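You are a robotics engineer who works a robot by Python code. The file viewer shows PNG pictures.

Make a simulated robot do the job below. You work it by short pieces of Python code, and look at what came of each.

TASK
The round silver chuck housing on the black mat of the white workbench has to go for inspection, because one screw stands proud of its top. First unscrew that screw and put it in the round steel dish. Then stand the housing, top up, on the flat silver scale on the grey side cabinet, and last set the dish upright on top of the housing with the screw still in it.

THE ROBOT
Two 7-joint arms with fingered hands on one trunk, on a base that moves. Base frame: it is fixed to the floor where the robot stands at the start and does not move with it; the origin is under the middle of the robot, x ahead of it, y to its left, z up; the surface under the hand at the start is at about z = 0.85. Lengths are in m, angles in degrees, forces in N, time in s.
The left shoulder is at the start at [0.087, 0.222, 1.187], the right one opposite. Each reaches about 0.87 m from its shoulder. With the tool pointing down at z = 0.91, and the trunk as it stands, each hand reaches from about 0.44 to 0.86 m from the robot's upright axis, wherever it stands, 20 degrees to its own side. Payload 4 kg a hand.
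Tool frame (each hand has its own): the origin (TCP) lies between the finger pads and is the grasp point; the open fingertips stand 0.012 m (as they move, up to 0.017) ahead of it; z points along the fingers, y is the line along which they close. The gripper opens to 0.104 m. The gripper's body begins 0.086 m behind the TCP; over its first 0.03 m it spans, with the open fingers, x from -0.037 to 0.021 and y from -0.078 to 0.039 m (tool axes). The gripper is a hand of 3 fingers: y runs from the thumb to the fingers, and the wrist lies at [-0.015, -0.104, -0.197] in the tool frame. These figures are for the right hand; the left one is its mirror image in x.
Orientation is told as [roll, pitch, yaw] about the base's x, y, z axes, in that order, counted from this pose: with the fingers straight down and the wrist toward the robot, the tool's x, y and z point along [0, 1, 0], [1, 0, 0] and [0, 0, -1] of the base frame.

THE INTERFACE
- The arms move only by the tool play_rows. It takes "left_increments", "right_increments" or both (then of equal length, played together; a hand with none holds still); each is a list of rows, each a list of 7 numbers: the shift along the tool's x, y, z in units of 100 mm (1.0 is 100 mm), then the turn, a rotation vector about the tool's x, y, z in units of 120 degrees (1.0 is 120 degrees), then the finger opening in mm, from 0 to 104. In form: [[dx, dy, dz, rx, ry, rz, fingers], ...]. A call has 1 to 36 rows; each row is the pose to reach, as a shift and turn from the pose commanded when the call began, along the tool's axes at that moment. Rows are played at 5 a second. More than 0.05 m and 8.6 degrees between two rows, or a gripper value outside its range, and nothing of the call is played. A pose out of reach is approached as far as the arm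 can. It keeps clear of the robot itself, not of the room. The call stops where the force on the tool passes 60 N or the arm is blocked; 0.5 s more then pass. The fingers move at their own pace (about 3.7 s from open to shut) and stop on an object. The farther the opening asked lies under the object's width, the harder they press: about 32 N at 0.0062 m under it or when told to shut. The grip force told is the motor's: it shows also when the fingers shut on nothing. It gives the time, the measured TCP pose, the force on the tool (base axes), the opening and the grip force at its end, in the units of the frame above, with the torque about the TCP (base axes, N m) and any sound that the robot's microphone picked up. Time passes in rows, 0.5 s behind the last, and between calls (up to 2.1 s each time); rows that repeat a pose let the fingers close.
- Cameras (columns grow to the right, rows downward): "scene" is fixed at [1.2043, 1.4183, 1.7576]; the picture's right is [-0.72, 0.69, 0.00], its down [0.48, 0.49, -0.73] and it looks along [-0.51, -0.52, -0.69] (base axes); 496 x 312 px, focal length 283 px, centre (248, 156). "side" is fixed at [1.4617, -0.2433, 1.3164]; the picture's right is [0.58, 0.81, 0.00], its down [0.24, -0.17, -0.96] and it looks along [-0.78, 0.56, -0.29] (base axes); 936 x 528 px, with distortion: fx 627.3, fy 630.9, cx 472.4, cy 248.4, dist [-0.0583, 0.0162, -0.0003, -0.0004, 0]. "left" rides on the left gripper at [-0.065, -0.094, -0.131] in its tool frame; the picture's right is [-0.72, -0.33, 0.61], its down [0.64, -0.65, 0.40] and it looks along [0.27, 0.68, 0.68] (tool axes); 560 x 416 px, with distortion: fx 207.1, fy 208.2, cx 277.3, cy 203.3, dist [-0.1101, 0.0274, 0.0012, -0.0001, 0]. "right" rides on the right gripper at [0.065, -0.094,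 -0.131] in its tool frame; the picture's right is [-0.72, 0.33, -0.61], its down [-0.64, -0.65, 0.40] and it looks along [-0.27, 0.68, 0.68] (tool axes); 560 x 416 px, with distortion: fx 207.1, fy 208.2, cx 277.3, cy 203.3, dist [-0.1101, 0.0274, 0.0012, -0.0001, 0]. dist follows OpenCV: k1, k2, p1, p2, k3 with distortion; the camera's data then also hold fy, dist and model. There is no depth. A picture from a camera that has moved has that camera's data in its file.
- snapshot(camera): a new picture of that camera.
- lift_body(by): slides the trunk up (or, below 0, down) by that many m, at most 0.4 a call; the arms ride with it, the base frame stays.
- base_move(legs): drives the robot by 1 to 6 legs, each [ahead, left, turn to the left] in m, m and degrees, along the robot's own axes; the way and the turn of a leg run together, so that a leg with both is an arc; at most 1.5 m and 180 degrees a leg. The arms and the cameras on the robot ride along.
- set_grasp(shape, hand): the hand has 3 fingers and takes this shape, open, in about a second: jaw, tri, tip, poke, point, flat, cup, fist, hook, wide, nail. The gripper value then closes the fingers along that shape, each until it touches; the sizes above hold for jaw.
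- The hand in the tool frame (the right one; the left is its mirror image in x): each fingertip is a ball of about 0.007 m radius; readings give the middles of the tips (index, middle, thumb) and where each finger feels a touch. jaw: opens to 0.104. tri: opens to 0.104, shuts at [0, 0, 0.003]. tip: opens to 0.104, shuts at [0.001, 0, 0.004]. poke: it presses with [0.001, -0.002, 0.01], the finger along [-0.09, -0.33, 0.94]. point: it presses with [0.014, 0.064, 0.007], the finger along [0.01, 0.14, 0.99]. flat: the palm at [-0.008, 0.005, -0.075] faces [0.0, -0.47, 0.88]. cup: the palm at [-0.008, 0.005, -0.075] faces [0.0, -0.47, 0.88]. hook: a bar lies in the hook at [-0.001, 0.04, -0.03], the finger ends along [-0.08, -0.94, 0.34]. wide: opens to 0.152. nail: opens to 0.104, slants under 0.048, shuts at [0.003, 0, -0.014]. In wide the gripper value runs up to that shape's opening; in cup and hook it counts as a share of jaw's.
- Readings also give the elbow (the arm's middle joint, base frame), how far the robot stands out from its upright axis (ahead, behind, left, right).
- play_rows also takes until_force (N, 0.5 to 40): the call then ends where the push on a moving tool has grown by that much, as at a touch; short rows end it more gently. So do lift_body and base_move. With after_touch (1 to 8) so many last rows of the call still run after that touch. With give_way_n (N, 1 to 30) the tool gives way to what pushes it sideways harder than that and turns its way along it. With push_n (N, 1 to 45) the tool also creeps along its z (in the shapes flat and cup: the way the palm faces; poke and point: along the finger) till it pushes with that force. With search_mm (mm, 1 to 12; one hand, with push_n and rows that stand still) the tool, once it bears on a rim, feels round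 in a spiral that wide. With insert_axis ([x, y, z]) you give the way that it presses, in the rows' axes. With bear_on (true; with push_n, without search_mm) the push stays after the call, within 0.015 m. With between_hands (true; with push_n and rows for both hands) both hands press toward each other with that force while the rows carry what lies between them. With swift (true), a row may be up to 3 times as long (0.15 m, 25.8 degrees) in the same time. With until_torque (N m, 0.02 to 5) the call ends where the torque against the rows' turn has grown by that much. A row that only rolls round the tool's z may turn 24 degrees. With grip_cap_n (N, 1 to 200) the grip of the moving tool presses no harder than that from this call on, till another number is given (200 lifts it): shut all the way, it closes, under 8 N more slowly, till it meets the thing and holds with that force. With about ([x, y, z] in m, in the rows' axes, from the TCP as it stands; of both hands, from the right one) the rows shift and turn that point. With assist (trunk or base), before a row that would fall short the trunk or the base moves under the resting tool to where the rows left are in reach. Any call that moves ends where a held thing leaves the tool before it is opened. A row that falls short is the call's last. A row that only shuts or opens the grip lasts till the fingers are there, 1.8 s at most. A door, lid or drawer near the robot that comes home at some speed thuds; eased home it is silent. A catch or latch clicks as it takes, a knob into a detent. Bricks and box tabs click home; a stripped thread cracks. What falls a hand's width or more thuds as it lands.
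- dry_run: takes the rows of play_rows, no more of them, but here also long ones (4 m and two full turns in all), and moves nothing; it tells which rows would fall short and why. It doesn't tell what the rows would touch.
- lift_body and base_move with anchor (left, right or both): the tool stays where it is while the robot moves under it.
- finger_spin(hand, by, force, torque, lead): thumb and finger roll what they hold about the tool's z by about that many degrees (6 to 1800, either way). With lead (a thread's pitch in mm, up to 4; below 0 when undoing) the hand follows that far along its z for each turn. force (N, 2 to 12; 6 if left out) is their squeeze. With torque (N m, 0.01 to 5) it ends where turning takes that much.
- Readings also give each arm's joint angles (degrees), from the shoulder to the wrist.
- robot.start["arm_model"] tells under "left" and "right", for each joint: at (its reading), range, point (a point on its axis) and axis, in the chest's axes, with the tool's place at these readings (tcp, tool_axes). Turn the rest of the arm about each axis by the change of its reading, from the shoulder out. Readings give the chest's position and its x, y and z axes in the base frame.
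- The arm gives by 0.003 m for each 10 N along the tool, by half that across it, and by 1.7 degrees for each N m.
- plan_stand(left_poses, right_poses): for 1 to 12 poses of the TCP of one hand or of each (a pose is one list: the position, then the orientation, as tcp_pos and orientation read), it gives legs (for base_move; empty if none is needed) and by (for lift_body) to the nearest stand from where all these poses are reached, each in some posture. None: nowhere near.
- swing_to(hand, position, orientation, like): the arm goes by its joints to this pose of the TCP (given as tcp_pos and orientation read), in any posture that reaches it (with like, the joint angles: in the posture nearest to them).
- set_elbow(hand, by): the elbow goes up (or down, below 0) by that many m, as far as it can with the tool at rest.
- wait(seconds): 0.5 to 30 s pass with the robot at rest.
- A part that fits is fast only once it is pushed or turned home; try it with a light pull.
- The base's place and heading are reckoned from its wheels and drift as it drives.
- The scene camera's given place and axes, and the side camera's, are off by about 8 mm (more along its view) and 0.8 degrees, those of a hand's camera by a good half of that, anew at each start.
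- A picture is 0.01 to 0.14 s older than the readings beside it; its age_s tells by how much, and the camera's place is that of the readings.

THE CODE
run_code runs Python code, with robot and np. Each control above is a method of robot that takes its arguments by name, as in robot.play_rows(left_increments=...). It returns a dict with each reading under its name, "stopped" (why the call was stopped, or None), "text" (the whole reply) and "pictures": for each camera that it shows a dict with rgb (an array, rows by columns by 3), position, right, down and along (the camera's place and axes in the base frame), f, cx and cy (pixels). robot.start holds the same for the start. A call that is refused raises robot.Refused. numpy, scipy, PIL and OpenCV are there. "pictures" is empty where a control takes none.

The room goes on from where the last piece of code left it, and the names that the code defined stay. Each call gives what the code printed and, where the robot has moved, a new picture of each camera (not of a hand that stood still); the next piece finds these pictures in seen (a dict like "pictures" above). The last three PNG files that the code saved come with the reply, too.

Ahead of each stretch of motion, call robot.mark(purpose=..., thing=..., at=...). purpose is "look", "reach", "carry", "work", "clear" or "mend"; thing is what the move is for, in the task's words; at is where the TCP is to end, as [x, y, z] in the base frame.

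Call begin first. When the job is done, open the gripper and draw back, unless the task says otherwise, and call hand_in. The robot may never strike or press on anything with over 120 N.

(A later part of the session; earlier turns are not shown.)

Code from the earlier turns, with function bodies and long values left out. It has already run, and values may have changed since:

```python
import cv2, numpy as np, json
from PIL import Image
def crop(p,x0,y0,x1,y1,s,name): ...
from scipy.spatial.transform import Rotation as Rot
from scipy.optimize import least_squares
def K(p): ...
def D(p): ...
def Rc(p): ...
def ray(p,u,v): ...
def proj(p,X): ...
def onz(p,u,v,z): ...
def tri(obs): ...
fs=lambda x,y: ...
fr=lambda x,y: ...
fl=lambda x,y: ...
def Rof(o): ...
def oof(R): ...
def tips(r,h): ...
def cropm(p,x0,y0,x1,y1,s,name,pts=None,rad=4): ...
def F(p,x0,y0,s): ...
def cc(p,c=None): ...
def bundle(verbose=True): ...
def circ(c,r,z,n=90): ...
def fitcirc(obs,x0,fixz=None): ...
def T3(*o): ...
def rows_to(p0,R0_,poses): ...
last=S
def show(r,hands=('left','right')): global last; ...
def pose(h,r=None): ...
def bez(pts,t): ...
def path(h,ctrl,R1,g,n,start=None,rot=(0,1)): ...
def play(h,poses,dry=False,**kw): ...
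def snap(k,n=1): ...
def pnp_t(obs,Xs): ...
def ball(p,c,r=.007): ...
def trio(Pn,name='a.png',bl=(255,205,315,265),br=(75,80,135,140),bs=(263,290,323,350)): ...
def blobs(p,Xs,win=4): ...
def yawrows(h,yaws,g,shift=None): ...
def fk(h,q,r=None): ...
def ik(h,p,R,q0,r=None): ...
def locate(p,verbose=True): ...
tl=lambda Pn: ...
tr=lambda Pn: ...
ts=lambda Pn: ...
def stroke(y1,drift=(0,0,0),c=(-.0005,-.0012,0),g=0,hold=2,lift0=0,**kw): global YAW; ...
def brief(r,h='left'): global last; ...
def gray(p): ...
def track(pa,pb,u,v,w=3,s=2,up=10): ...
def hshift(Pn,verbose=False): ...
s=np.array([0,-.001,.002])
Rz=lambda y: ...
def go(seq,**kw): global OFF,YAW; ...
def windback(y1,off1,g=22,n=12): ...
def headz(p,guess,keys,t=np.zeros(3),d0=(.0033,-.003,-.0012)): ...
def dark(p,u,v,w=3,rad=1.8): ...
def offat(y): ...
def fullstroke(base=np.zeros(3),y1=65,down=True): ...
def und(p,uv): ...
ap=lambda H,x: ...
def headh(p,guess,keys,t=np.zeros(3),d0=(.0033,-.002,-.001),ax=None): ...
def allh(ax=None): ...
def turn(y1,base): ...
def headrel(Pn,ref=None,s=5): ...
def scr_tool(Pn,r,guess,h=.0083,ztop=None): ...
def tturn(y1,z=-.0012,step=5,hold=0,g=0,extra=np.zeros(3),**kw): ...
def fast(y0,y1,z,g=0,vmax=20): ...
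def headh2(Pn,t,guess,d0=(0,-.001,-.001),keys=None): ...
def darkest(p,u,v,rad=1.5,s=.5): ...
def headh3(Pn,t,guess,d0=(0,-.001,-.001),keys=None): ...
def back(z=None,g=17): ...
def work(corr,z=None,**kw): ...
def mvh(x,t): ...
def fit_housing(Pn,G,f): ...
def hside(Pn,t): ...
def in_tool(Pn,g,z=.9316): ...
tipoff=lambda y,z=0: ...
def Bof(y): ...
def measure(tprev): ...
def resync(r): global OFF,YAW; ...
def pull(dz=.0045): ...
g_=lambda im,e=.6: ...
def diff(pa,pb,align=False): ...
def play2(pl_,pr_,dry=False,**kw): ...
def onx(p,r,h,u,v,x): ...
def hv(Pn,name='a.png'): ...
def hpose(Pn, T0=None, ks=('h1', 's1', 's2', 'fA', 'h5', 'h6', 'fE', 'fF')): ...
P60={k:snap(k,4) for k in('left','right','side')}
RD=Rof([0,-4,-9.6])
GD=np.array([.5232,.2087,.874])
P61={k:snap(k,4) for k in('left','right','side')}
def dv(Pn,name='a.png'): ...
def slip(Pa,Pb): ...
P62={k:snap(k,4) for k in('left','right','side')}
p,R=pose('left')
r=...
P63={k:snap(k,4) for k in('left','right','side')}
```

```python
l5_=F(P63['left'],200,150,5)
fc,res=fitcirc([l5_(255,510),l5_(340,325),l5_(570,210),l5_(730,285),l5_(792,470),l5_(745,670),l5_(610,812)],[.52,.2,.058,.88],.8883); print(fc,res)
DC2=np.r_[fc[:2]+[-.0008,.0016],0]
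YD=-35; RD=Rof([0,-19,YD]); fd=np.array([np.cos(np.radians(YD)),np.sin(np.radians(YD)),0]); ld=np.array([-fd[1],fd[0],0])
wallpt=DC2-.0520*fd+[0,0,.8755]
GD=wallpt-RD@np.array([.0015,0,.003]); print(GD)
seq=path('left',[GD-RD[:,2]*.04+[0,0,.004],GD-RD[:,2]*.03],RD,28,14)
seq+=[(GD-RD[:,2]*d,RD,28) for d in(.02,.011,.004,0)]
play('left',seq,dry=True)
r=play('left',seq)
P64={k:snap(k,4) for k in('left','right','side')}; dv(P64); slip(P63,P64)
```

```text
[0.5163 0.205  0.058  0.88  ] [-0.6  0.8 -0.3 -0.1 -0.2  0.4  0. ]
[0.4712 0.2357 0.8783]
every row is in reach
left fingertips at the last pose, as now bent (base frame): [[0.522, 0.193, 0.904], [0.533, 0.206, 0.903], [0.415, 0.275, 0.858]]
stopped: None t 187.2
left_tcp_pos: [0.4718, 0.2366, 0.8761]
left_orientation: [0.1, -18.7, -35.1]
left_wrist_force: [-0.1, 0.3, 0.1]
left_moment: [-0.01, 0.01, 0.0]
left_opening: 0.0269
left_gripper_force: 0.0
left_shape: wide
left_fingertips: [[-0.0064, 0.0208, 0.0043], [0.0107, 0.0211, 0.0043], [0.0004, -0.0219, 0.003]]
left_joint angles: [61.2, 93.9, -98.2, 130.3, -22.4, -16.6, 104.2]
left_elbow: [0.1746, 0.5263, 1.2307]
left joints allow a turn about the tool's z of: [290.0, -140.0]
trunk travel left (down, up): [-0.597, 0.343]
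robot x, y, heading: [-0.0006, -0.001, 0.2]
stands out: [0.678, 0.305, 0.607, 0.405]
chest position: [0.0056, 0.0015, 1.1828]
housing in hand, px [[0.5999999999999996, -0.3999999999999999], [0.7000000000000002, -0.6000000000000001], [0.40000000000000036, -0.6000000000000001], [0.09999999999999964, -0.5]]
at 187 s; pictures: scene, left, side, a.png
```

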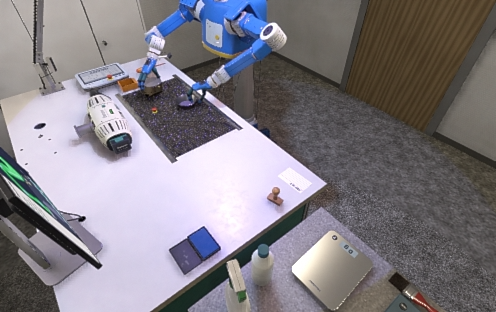

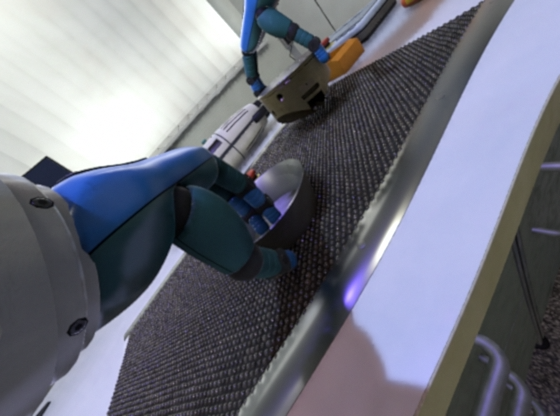

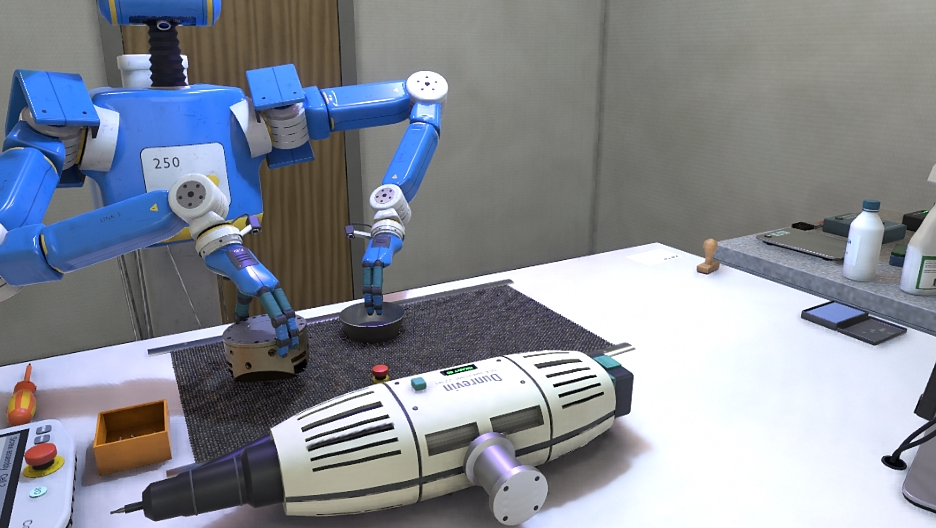

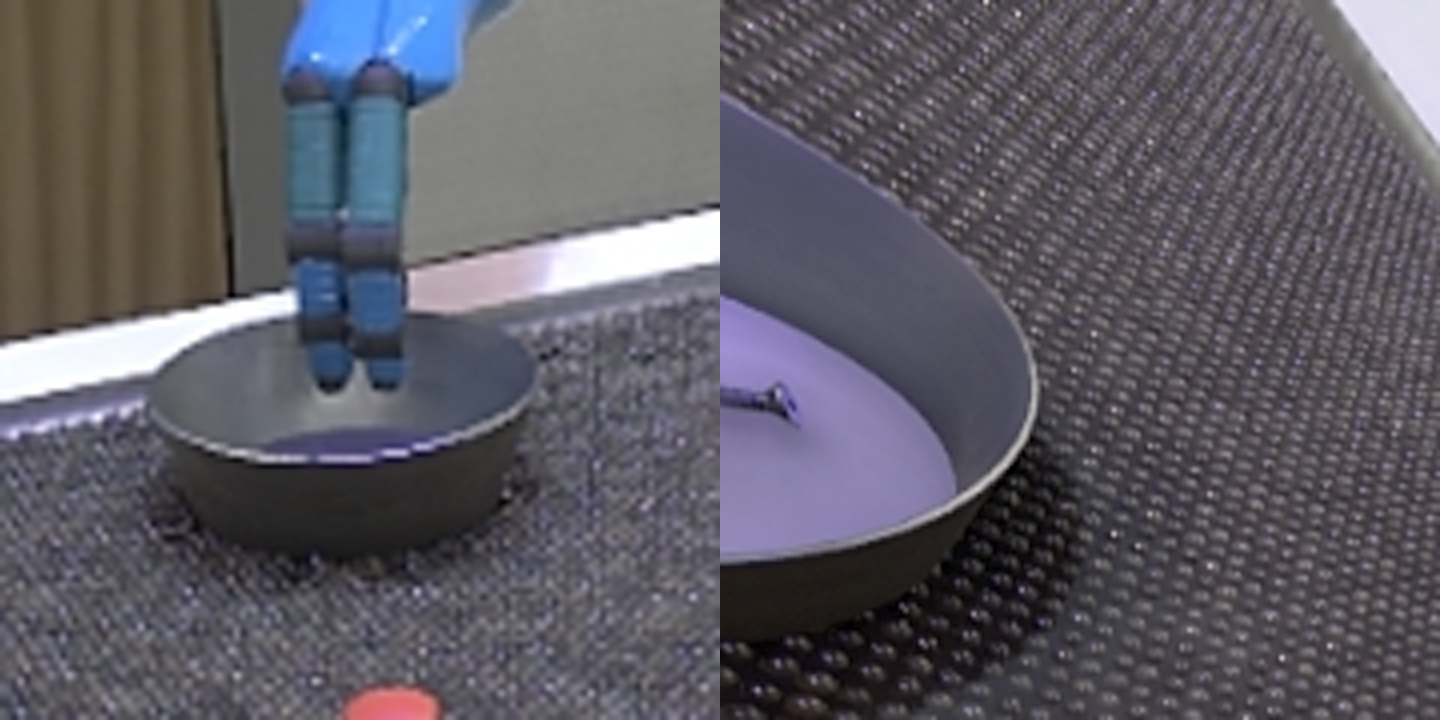

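```python
PA={k:snap(k,3) for k in ('scene','side','left','right')}
cropm(PA['left'],0,0,560,416,2,'a.png')
Image.fromarray(PA['side']['rgb']).save('b.png')
cropm(PA['scene'],0,0,496,312,2,'c.png');
```

```text
at 187 s; pictures: a.png, b.png, c.png
```

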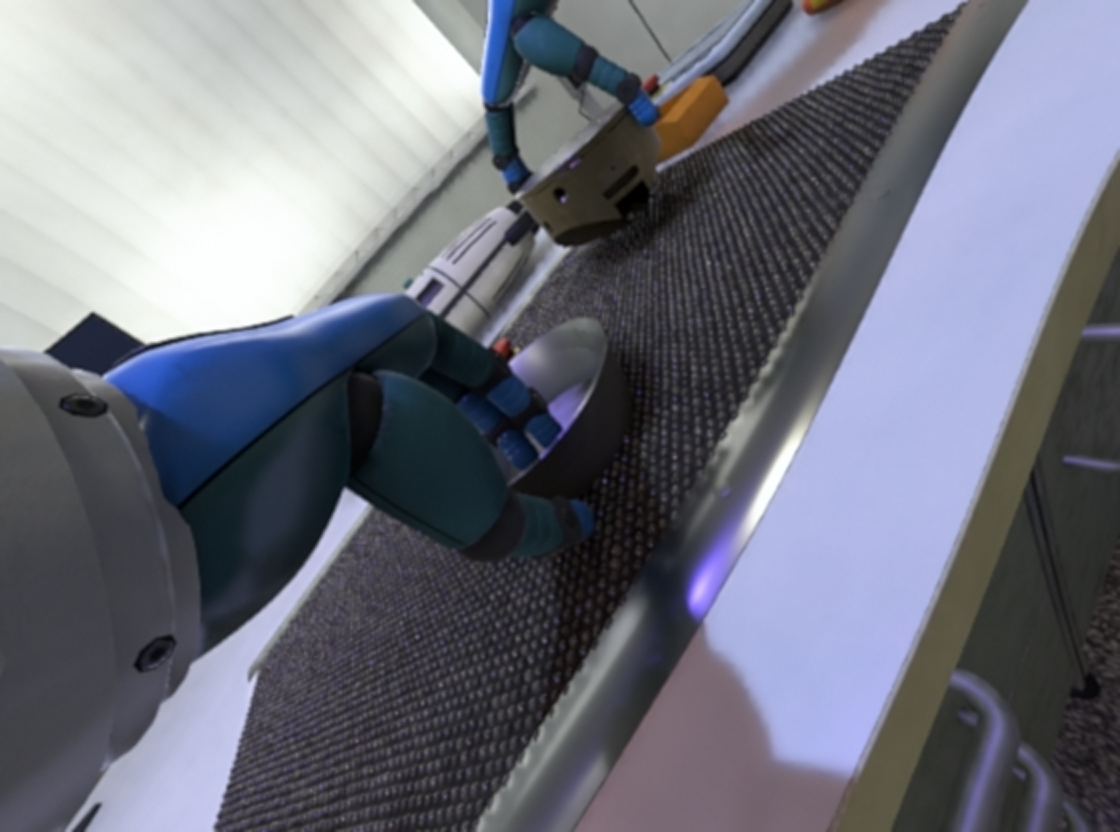

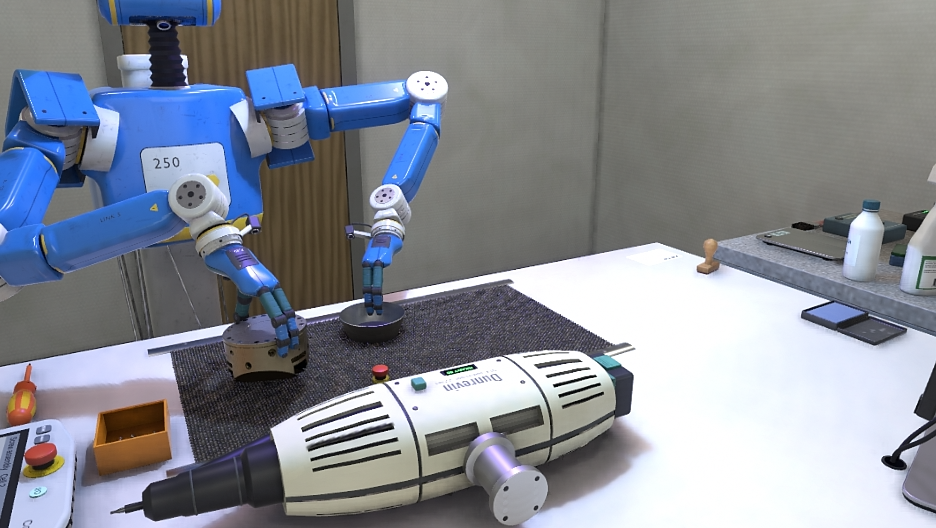

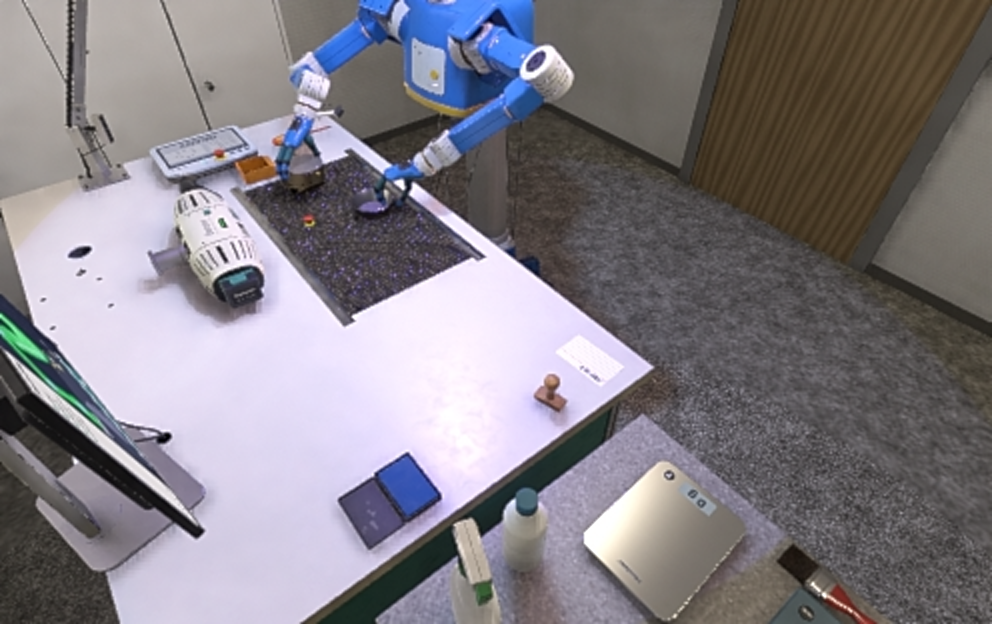

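```python
p,R=pose('left')
robot.mark(purpose='reach',thing='round steel dish',at=p.tolist())
r=robot.play_rows(left_increments=[[0,0,0,0,0,0,0]]*2,grip_cap_n=16); show(r)
PB={k:snap(k,3) for k in ('scene','side','left','right')}
cropm(PB['left'],180,120,380,320,5,'a.png')
a=cropm(PA['side'],310,270,440,360,7,None); b=cropm(PB['side'],310,270,440,360,7,None)
Image.fromarray(np.vstack([a,b])).save('b.png')
```

```text
stopped: None t 189.2
left_tcp_pos: [0.4718, 0.2367, 0.8765]
left_orientation: [0.2, -18.7, -35.0]
left_wrist_force: [0.9, -0.2, 0.8]
left_mean force: [0.11, 0.28, 0.28]
left_moment: [-0.04, 0.0, 0.06]
left_opening: 0.0
left_gripper_force: 16.7
left_shape: wide
left_fingertips: [[-0.0075, 0.0042, 0.0036], [0.011, 0.0058, 0.0032], [0.0002, -0.0085, 0.0031]]
left_touch: [[-0.0078, 0.0003, 0.0041], [0.0134, 0.0011, 0.0025], [-0.0008, -0.0026, 0.0033]]
left_joint angles: [61.2, 93.9, -98.1, 130.3, -22.4, -16.6, 104.2]
left_elbow: [0.178, 0.5259, 1.2323]
right_tcp_pos: [0.5982, -0.0063, 0.9279]
right_orientation: [-0.1, -4.2, 15.0]
right_wrist_force: [-0.3, -0.7, -13.3]
right_mean force: [0.15, 0.11, -13.44]
right_moment: [-0.05, 0.02, 0.02]
right_opening: 0.1187
right_gripper_force: 31.7
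right_shape: wide
right_fingertips: [[0.0059, 0.066, -0.0037], [-0.0119, 0.0648, 0.0027], [0.0002, -0.0623, -0.0009]]
right_touch: [[0.0062, 0.062, -0.0133], [-0.0104, 0.0604, 0.0023], [0.0, -0.0571, -0.014]]
right_joint angles: [53.1, 33.0, -49.8, 105.3, 31.2, -80.9, 52.7]
right_elbow: [0.3504, -0.3365, 1.0444]
left joints allow a turn about the tool's z of: [290.0, -140.0]
trunk travel left (down, up): [-0.597, 0.343]
robot x, y, heading: [-0.0006, -0.001, 0.2]
stands out: [0.678, 0.305, 0.607, 0.405]
chest position: [0.0055, 0.0016, 1.1828]
at 189 s; pictures: scene, left, side, a.png, b.png
```

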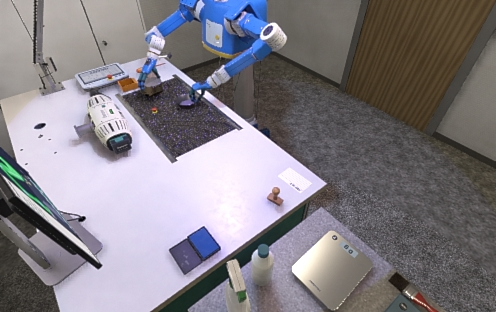

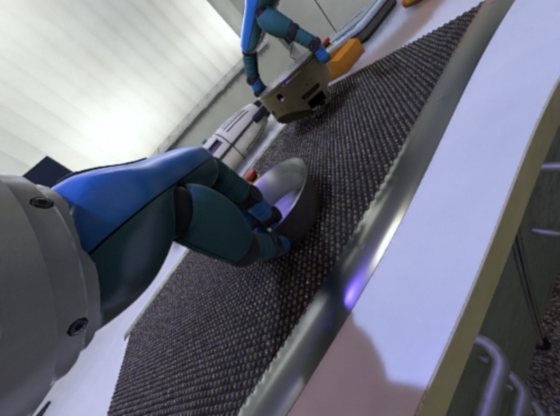

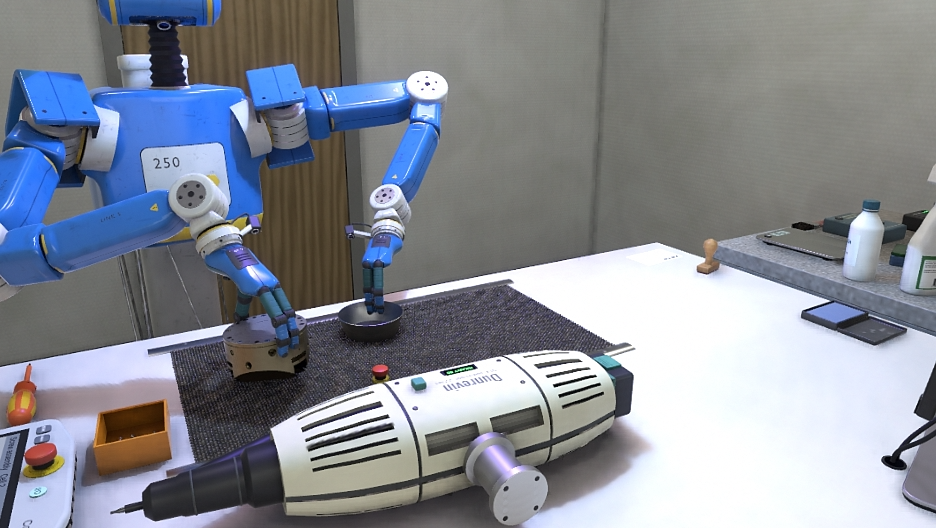

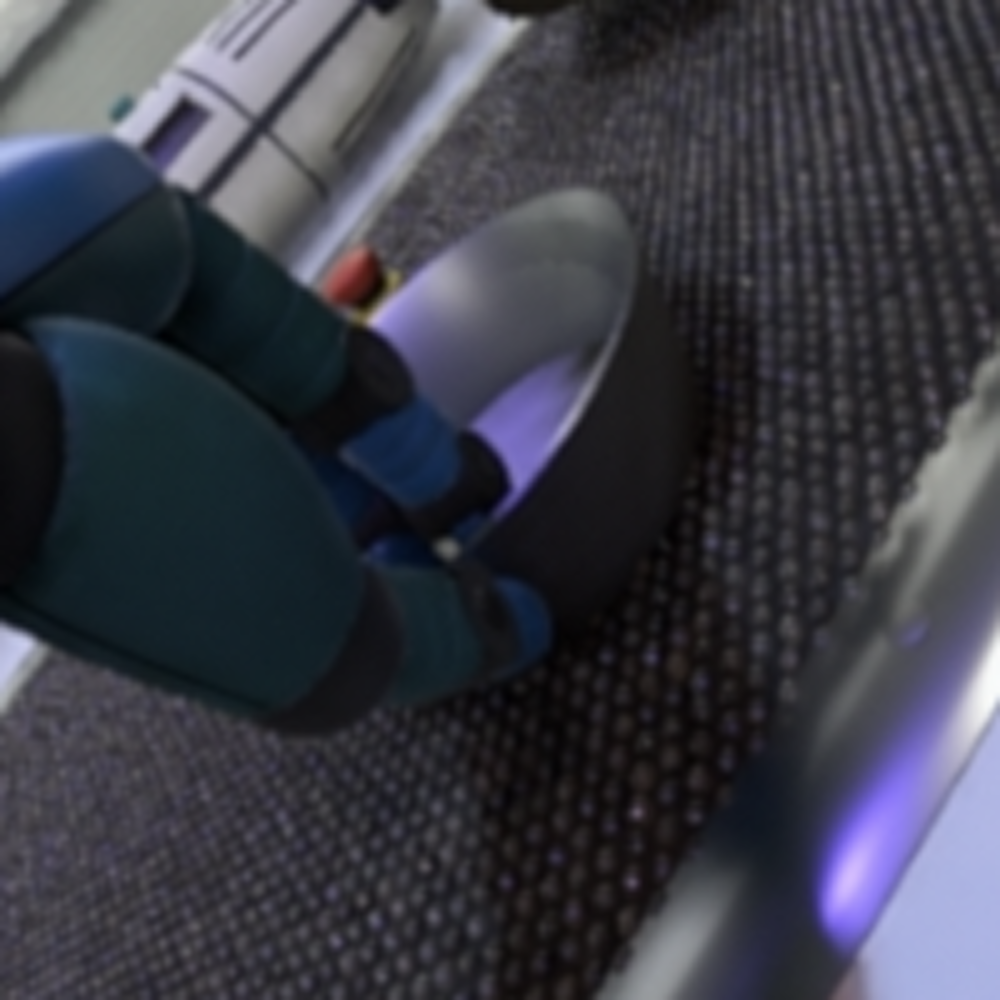

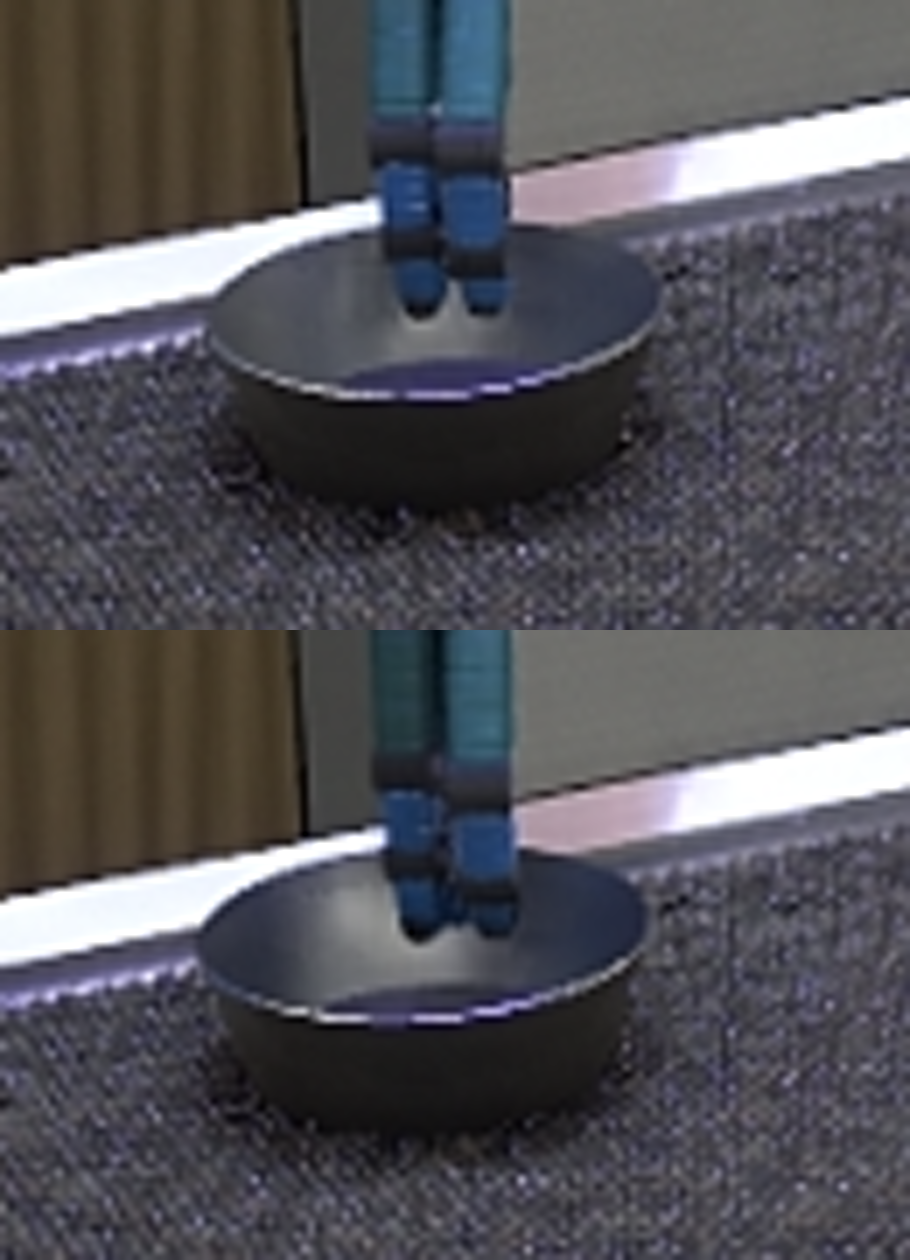

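```python
p,R=pose('left')
q=p+[0,0,0.025]
robot.mark(purpose='carry',thing='round steel dish',at=q.tolist())
r=play('left',path('left',[q],None,0,5))
PC={k:snap(k,3) for k in ('scene','side','left','right')}
a=cropm(PB['left'],220,130,360,290,5,None);b=cropm(PC['left'],220,130,360,290,5,None)
Image.fromarray(np.hstack([a,b])).save('a.png')
a=cropm(PB['side'],310,260,440,350,7,None); b=cropm(PC['side'],310,260,440,350,7,None)
Image.fromarray(np.vstack([a,b])).save('b.png')
cropm(PC['right'],0,0,560,416,2,'c.png');
```

```text
stopped: None t 190.7
left_tcp_pos: [0.4724, 0.2361, 0.902]
left_orientation: [0.1, -18.6, -35.1]
left_wrist_force: [-0.1, 0.7, -1.3]
left_moment: [0.04, 0.05, 0.01]
left_opening: 0.0
left_gripper_force: 15.9
left_shape: wide
left_fingertips: [[-0.0025, 0.0056, 0.0046], [0.011, 0.0058, 0.0032], [0.0022, -0.0074, 0.0021]]
left_touch: [[-0.0009, 0.0001, 0.0034], [0.0114, 0.0018, 0.0021], [0.0018, -0.0025, 0.0021]]
left_joint angles: [67.6, 96.8, -101.4, 132.7, -14.6, -15.3, 98.7]
left_elbow: [0.1669, 0.5304, 1.2479]
left joints allow a turn about the tool's z of: [290.0, -130.0]
trunk travel left (down, up): [-0.597, 0.343]
robot x, y, heading: [-0.0006, -0.001, 0.2]
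stands out: [0.678, 0.305, 0.607, 0.405]
chest position: [0.0056, 0.0015, 1.1828]
at 191 s; pictures: scene, left, side, a.png, b.png, c.png
```

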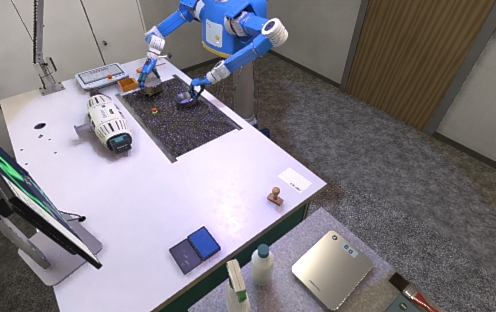

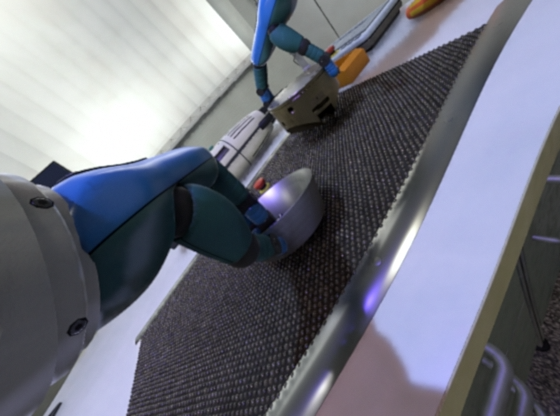

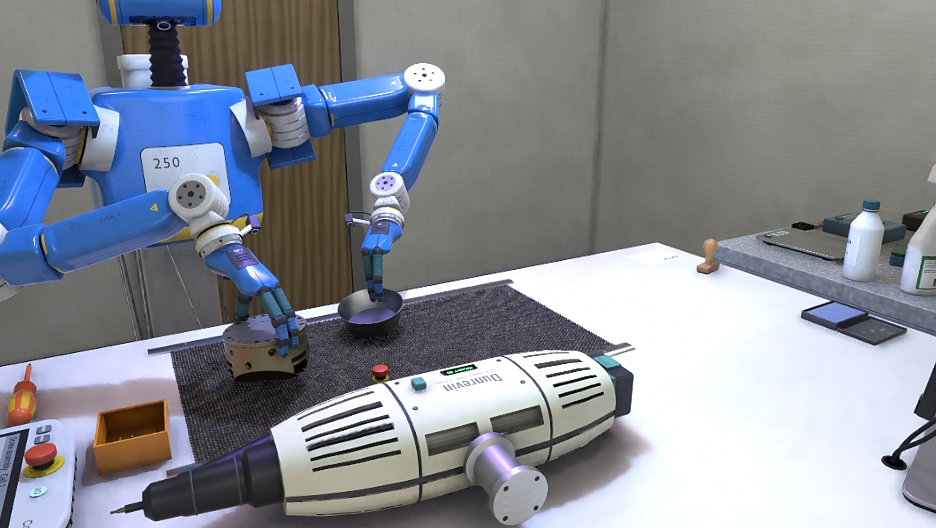

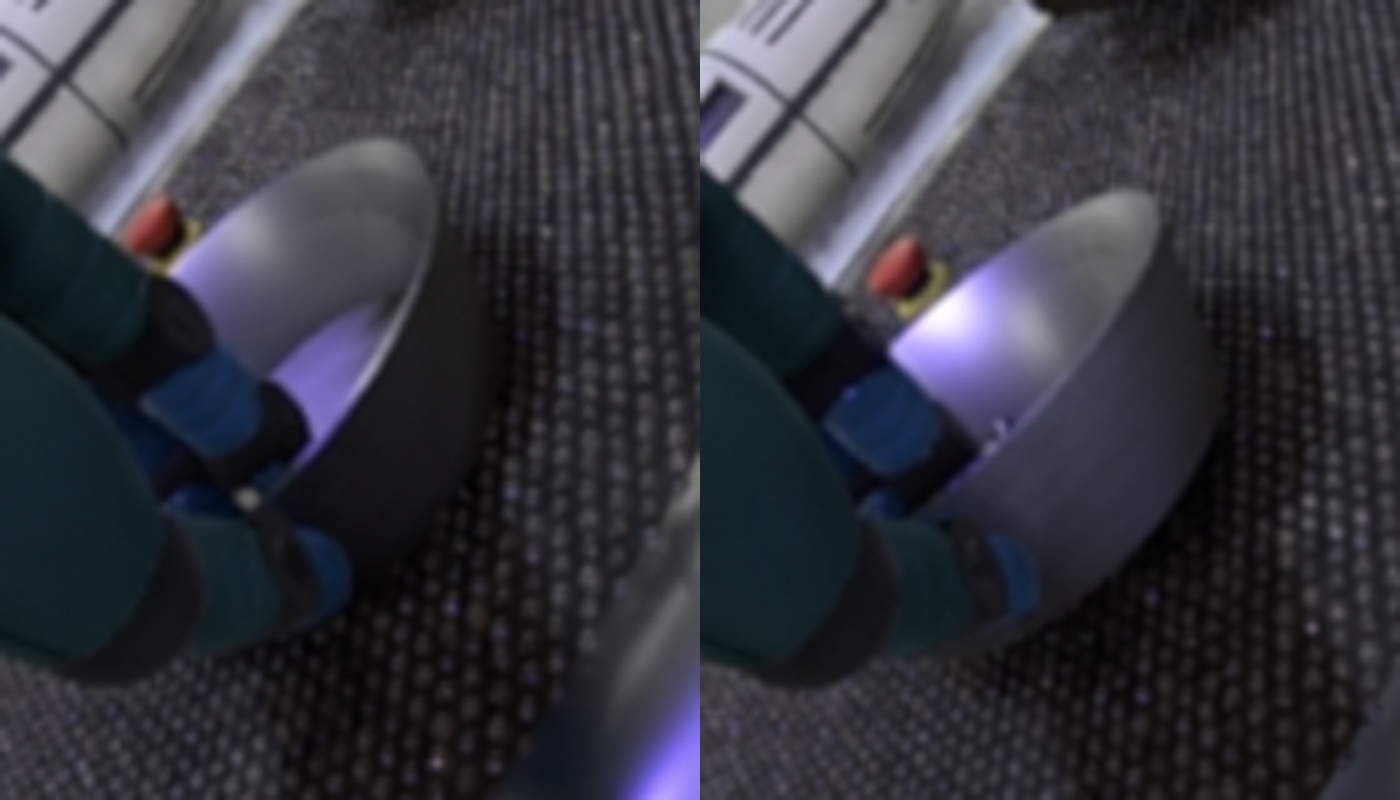

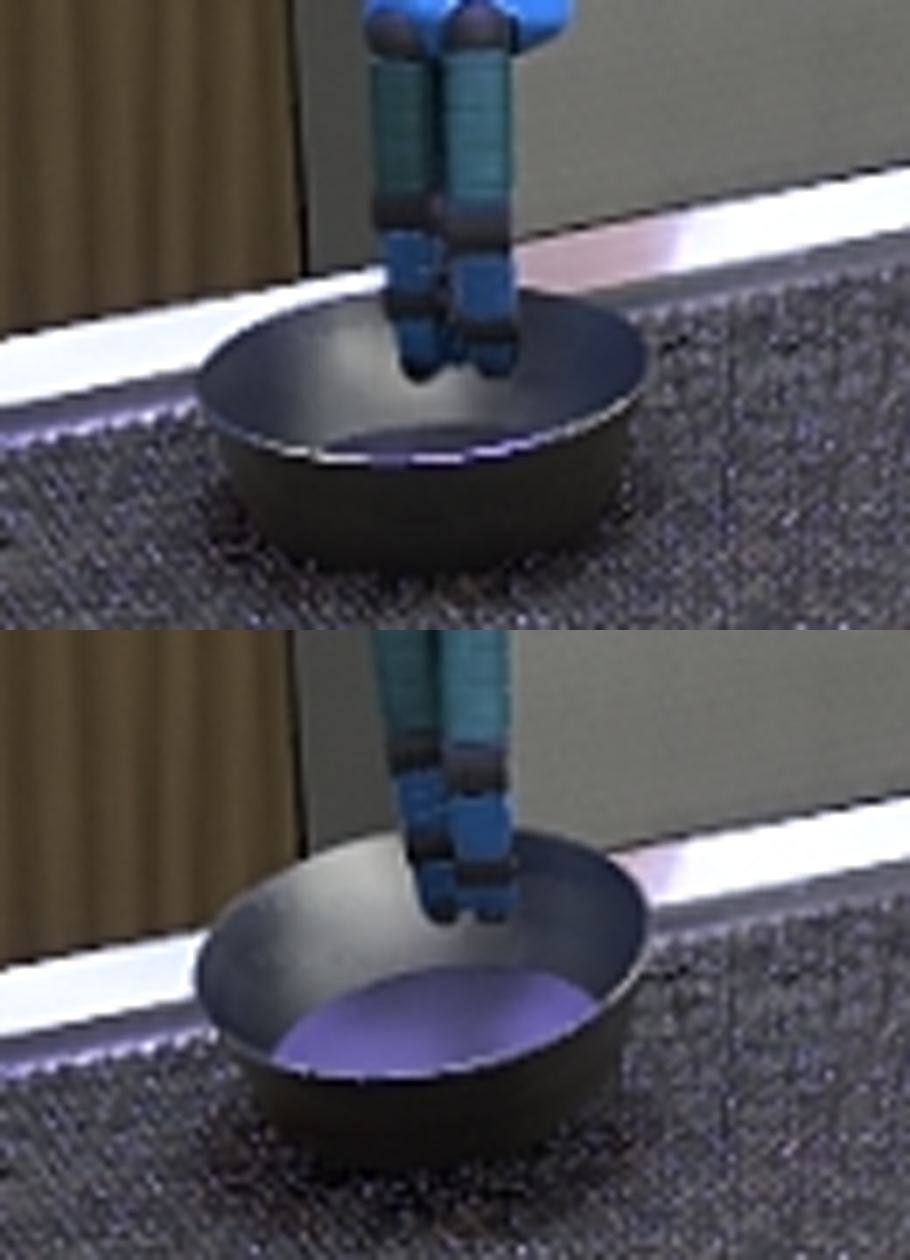

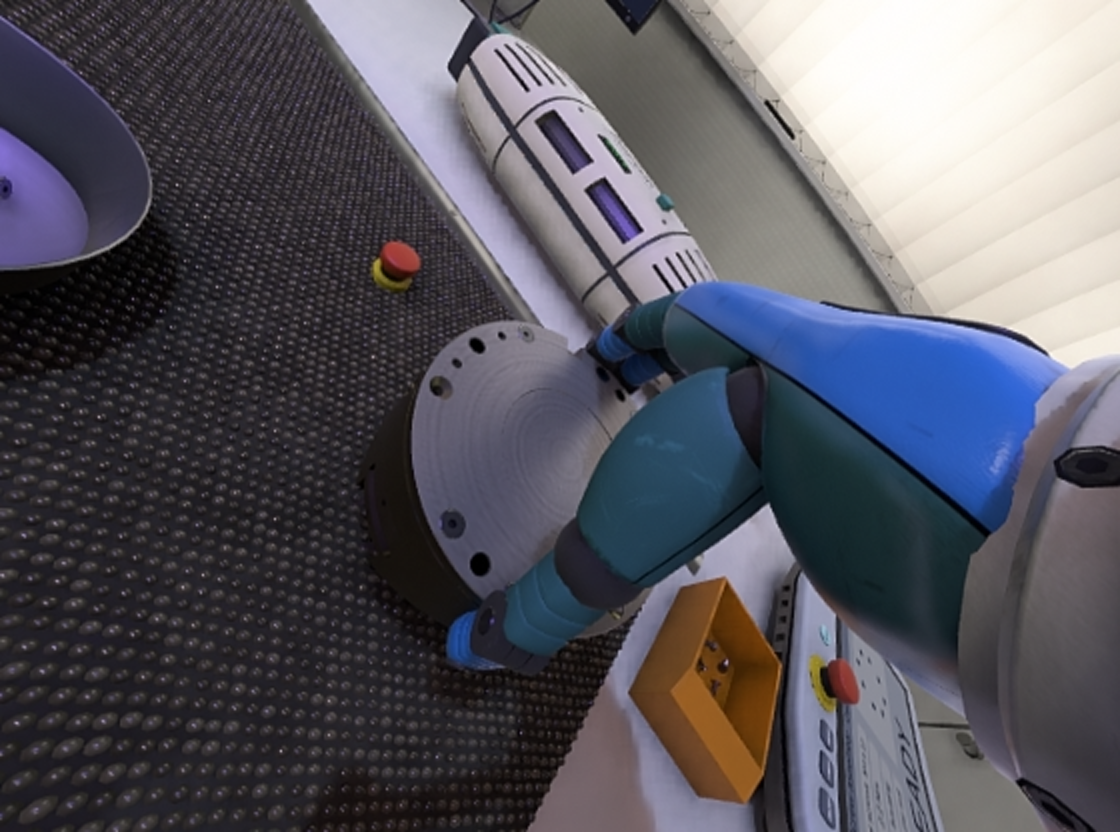

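```python
PD={k:snap(k,3) for k in ('scene','side','left','right')}
s=robot.snapshot(camera='side'); print(s['time_s'],s['left_wrist_force'],s['left_moment'],s['left_touch'],s['left_fingertips'])
def fit3(obs,x0,r=0.058):
    def res(x):
        n=np.array([x[3],x[4],1.]); n/=np.linalg.norm(n); out=[]
        e1=np.cross(n,[0,1,0]); e1/=np.linalg.norm(e1); e2=np.cross(n,e1)
        t=np.linspace(0,2*np.pi,1440); C=x[:3]+r*(np.outer(np.cos(t),e1)+np.outer(np.sin(t),e2))
        cache={}
        for p,u,v in obs:
            if id(p) not in cache: cache[id(p)]=proj(cc(p),C)
            uv=cache[id(p)]; d=np.linalg.norm(uv-[u,v],axis=1); i=int(np.clip(d.argmin(),1,1438))
            tg=uv[i+1]-uv[i-1]; tg/=np.linalg.norm(tg); w=np.array([u,v])-uv[i]
            out.append(tg[0]*w[1]-tg[1]*w[0])
        return out
    o=least_squares(res,x0,x_scale=[.001,.001,.001,.02,.02],diff_step=1e-3); x=o.x
    print('centre',x[:3].round(4),'tilt',np.degrees(np.arctan(np.hypot(x[3],x[4]))).round(1),'towards',np.degrees(np.arctan2(x[4],x[3])).round(0),'res',np.round(o.fun,1)); return x
fs=F(PC['side'],310,260,7); fl=F(PC['left'],220,130,5); fr=F(PC['right'],0,0,2)
os_=[fs(x,y-630) for x,y in[(195,975),(220,915),(290,865),(370,835),(540,835),(610,865),(650,925),(625,985),(560,1030),(470,1065),(370,1078),(280,1063),(215,1020)]]
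ol=[fl(x-700,y) for x,y in[(900,335),(980,265),(1060,213),(1125,190),(1160,215),(1135,285),(1085,360),(1020,425),(960,480)]]
or_=[fr(x,y) for x,y in[(10,20),(70,78),(125,137),(151,185),(135,232),(80,258),(10,268)]]
X1=fit3(os_,[0.515,0.203,0.9,0.15,-0.1])
X1=fit3(os_+ol,[0.515,0.203,0.9,0.15,-0.1])
X2=fit3(os_+ol+or_,[0.515,0.203,0.9,0.15,-0.1])
fs=F(PB['side'],310,260,7); fl=F(PB['left'],220,130,5)
ob=[fs(x,y) for x,y in[(197,385),(230,335),(310,302),(560,293),(625,320),(649,355),(620,405),(540,445),(440,461),(330,457),(240,432)]]+[fl(x,y) for x,y in[(180,268),(260,195),(335,150),(385,138),(430,175),(432,245),(400,330),(350,415),(295,475)]]
X0=fit3(ob,[0.515,0.203,0.888,0.01,-0.01])
a=cropm(PC['side'],310,260,440,350,7,None); b=cropm(PD['side'],310,260,440,350,7,None)
Image.fromarray(np.vstack([a,b])).save('b.png')
```

```text
Traceback (most recent call last):
  File "code93", line 2, in <module>
    s=robot.snapshot(camera='side'); print(s['time_s'],s['left_wrist_force'],s['left_moment'],s['left_touch'],s['left_fingertips'])
                                           ~^^^^^^^^^^
KeyError: 'time_s'
at 191 s; pictures: none, as the robot has not moved
```

```python
def fit3(obs,x0,r=0.058):
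    def res(x):
        n=np.array([x[3],x[4],1.]); n/=np.linalg.norm(n); out=[]
        e1=np.cross(n,[0,1,0]); e1/=np.linalg.norm(e1); e2=np.cross(n,e1)
        t=np.linspace(0,2*np.pi,1440); C=x[:3]+r*(np.outer(np.cos(t),e1)+np.outer(np.sin(t),e2))
        cache={}
        for p,u,v in obs:
            if id(p) not in cache: cache[id(p)]=proj(cc(p),C)
            uv=cache[id(p)]; d=np.linalg.norm(uv-[u,v],axis=1); i=int(np.clip(d.argmin(),1,1438))
            tg=uv[i+1]-uv[i-1]; tg/=np.linalg.norm(tg); w=np.array([u,v])-uv[i]
            out.append(tg[0]*w[1]-tg[1]*w[0])
        return out
    o=least_squares(res,x0,x_scale=[.001,.001,.001,.02,.02],diff_step=1e-3); x=o.x
    print('centre',x[:3].round(4),'tilt',np.degrees(np.arctan(np.hypot(x[3],x[4]))).round(1),'towards',np.degrees(np.arctan2(x[4],x[3])).round(0),'res',np.round(o.fun,1)); return x
fs=F(PC['side'],310,260,7); fl=F(PC['left'],220,130,5); fr=F(PC['right'],0,0,2)
os_=[fs(x,y-630) for x,y in[(195,975),(220,915),(290,865),(370,835),(540,835),(610,865),(650,925),(625,985),(560,1030),(470,1065),(370,1078),(280,1063),(215,1020)]]
ol=[fl(x-700,y) for x,y in[(900,335),(980,265),(1060,213),(1125,190),(1160,215),(1135,285),(1085,360),(1020,425),(960,480)]]
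or_=[fr(x,y) for x,y in[(10,20),(70,78),(125,137),(151,185),(135,232),(80,258),(10,268)]]
X1=fit3(os_,[0.515,0.203,0.9,0.15,-0.1])
X1=fit3(os_+ol,[0.515,0.203,0.9,0.15,-0.1])
X2=fit3(os_+ol+or_,[0.515,0.203,0.9,0.15,-0.1])
fs=F(PB['side'],310,260,7); fl=F(PB['left'],220,130,5)
ob=[fs(x,y) for x,y in[(197,385),(230,335),(310,302),(560,293),(625,320),(649,355),(620,405),(540,445),(440,461),(330,457),(240,432)]]+[fl(x,y) for x,y in[(180,268),(260,195),(335,150),(385,138),(430,175),(432,245),(400,330),(350,415),(295,475)]]
X0=fit3(ob,[0.515,0.203,0.888,0.01,-0.01])
PD={k:snap(k,3) for k in ('scene','side','left','right')}
a=cropm(PC['side'],310,260,440,350,7,None); b=cropm(PD['side'],310,260,440,350,7,None)
Image.fromarray(np.vstack([a,b])).save('b.png')
a=cropm(last['pictures']['left'],220,130,360,290,5,None);b=cropm(PD['left'],220,130,360,290,5,None)
Image.fromarray(np.hstack([a,b])).save('a.png')
```

```text
centre [0.4962 0.2131 0.8949] tilt 11.6 towards -44.0 res [ 0.   0.1 -0.1  0.2 -0.1 -0.2  0.3  0.1 -0.5 -0.1  0.3  0.2 -0.3]
centre [0.5174 0.2031 0.9043] tilt 10.9 towards -51.0 res [-0.7  0.   0.2  0.4 -0.4 -0.9 -0.4  0.1 -0.2  0.1  0.3 -0.1 -1.   0.1
  0.2  0.  -0.2  0.2  0.2  0.6 -0.4 -0.6]
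centre [0.5166 0.2029 0.904 ] tilt 11.2 towards -47.0 res [-1.  -0.4 -0.3  0.1 -0.4 -0.7 -0.1  0.1 -0.4 -0.1  0.1 -0.3 -1.2  0.9
  0.8  0.3 -0.4 -0.2  0.2  0.7 -0.3 -0.6  2.6 -2.2 -2.8  0.6  1.6 -0.3
 -0.4]
centre [0.512  0.206  0.8875] tilt 0.7 towards 57.0 res [-0.4 -0.  -0.   0.3 -0.1 -0.8 -0.6  0.3  0.3  0.1 -0.1  0.  -0.1  0.
  0.2 -0.7  0.1  0.2  0.6 -0.5]
Traceback (most recent call last):
  File "code94", line 28, in <module>
    a=cropm(last['pictures']['left'],220,130,360,290,5,None);b=cropm(PD['left'],220,130,360,290,5,None)
            ~~~~~~~~~~~~~~~~^^^^^^^^
KeyError: 'left'
at 191 s; pictures: b.png
```

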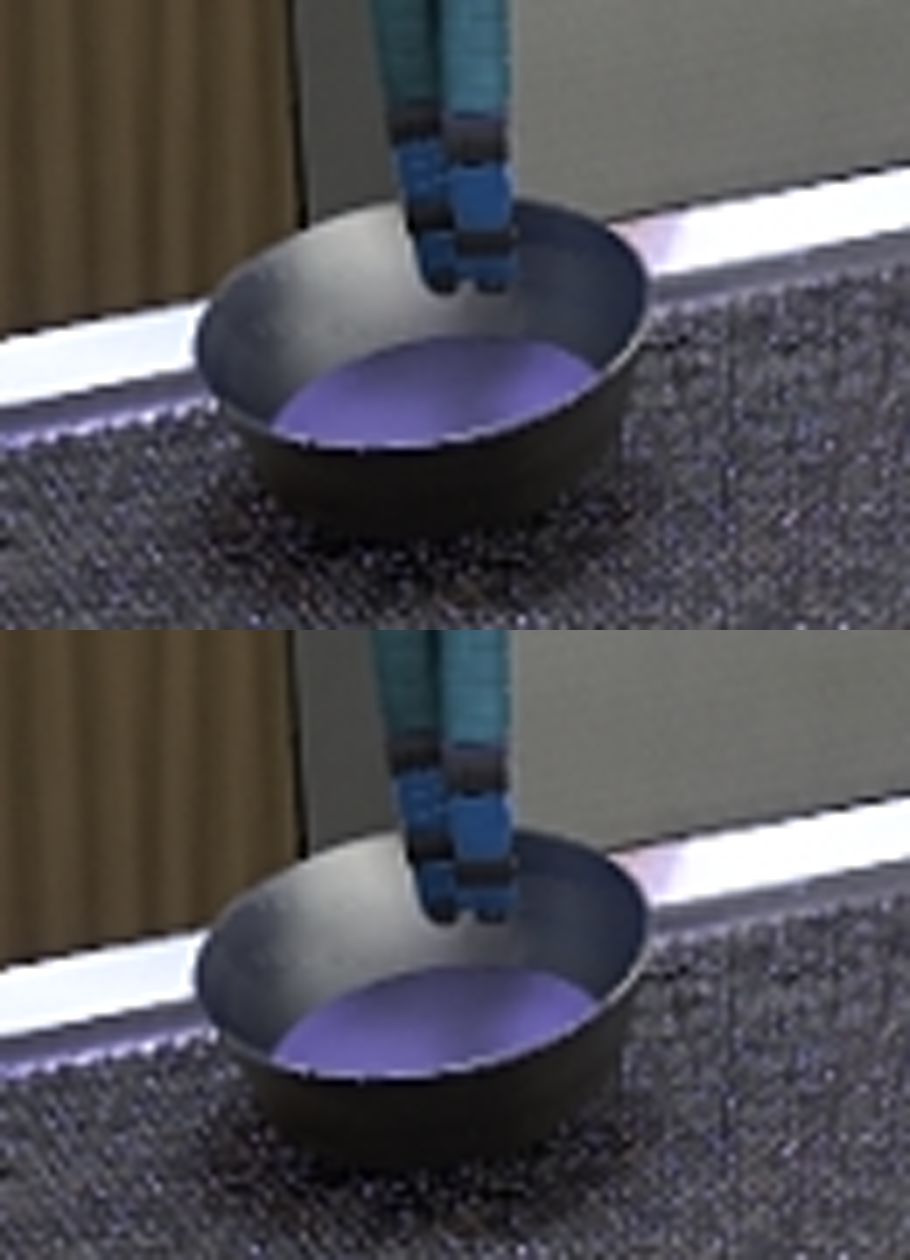

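```python
sc=cc(PD['scene']); sd=cc(PD['side'])
pts=[]
for y in (0.4,0.85,1.31):
    pts+=list(circ(np.array([0.1*y/1.31,y]),0.32,0.0,24))
pts+=[[0.27,y,1.25] for y in np.arange(0.6,1.6,0.1)]
cropm(sc,0,0,496,312,2,'a.png',np.array(pts),2)
for u,v in((992,325),(860,268),(680,178),(992,620),(992,470)): print('floor',onz(sc,u/2,v/2,0).round(2))
for u,v in((262,275),(250,235),(220,195)): print('spindle',onz(sc,u/2,v/2,0.92).round(3))
pl,Rl=pose('left'); pr,Rr=pose('right')
nrm=np.array([X1[3],X1[4],1]); nrm/=np.linalg.norm(nrm)
ax=np.cross(nrm,[0,0,1]); Rlev=Rot.from_rotvec(ax/np.linalg.norm(ax)*np.arcsin(np.linalg.norm(ax))).as_matrix()
RL2=Rlev@Rl; print(oof(RL2))
dishT=Rl.T@(X1[:3]-pl); nT=Rl.T@nrm; print('dish rim centre from TCP, levelled',RL2@dishT)
A=path('left',[pl+[0,0,0.06],[0.50,0.225,1.04]],RL2,0,12); B=path('right',[pr+[0,0,0.05],[0.615,-0.005,1.015]],None,100,12)
play2(A,B,dry=True)
A2=A+path('left',[[0.56,0.06,1.05],[0.60,0.04,0.98]],RL2,0,10,start=A[-1][:2]); B2=B+path('right',[[0.645,0.0,1.05],[0.56,-0.25,1.08]],None,100,10,start=B[-1][:2])
play2(A2,B2,dry=True)
```

```text
floor [-1.56  1.68  0.  ]
floor [-1.54  1.12  0.  ]
floor [-1.63  0.05  0.  ]
floor [-0.2   2.01  0.  ]
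floor [-0.75  1.87  0.  ]
spindle [0.904 0.34  0.92 ]
spindle [0.852 0.179 0.92 ]
spindle [ 0.826 -0.046  0.92 ]
[ -3.2797 -29.0957 -33.7275]
dish rim centre from TCP, levelled [ 0.0441 -0.0319  0.0125]
every row is in reach
left fingertips at the last pose, as now bent (base frame): [[0.503, 0.219, 1.039], [0.511, 0.23, 1.04], [0.496, 0.229, 1.035]]
right fingertips at the last pose, as now bent (base frame): [[0.676, 0.017, 1.025], [0.679, -0.001, 1.019], [0.554, -0.022, 1.012]]
every row is in reach
left fingertips at the last pose, as now bent (base frame): [[0.604, 0.034, 0.98], [0.611, 0.045, 0.981], [0.596, 0.044, 0.976]]
right fingertips at the last pose, as now bent (base frame): [[0.621, -0.228, 1.089], [0.624, -0.246, 1.083], [0.498, -0.267, 1.076]]
at 191 s; pictures: scene, side, a.png
```

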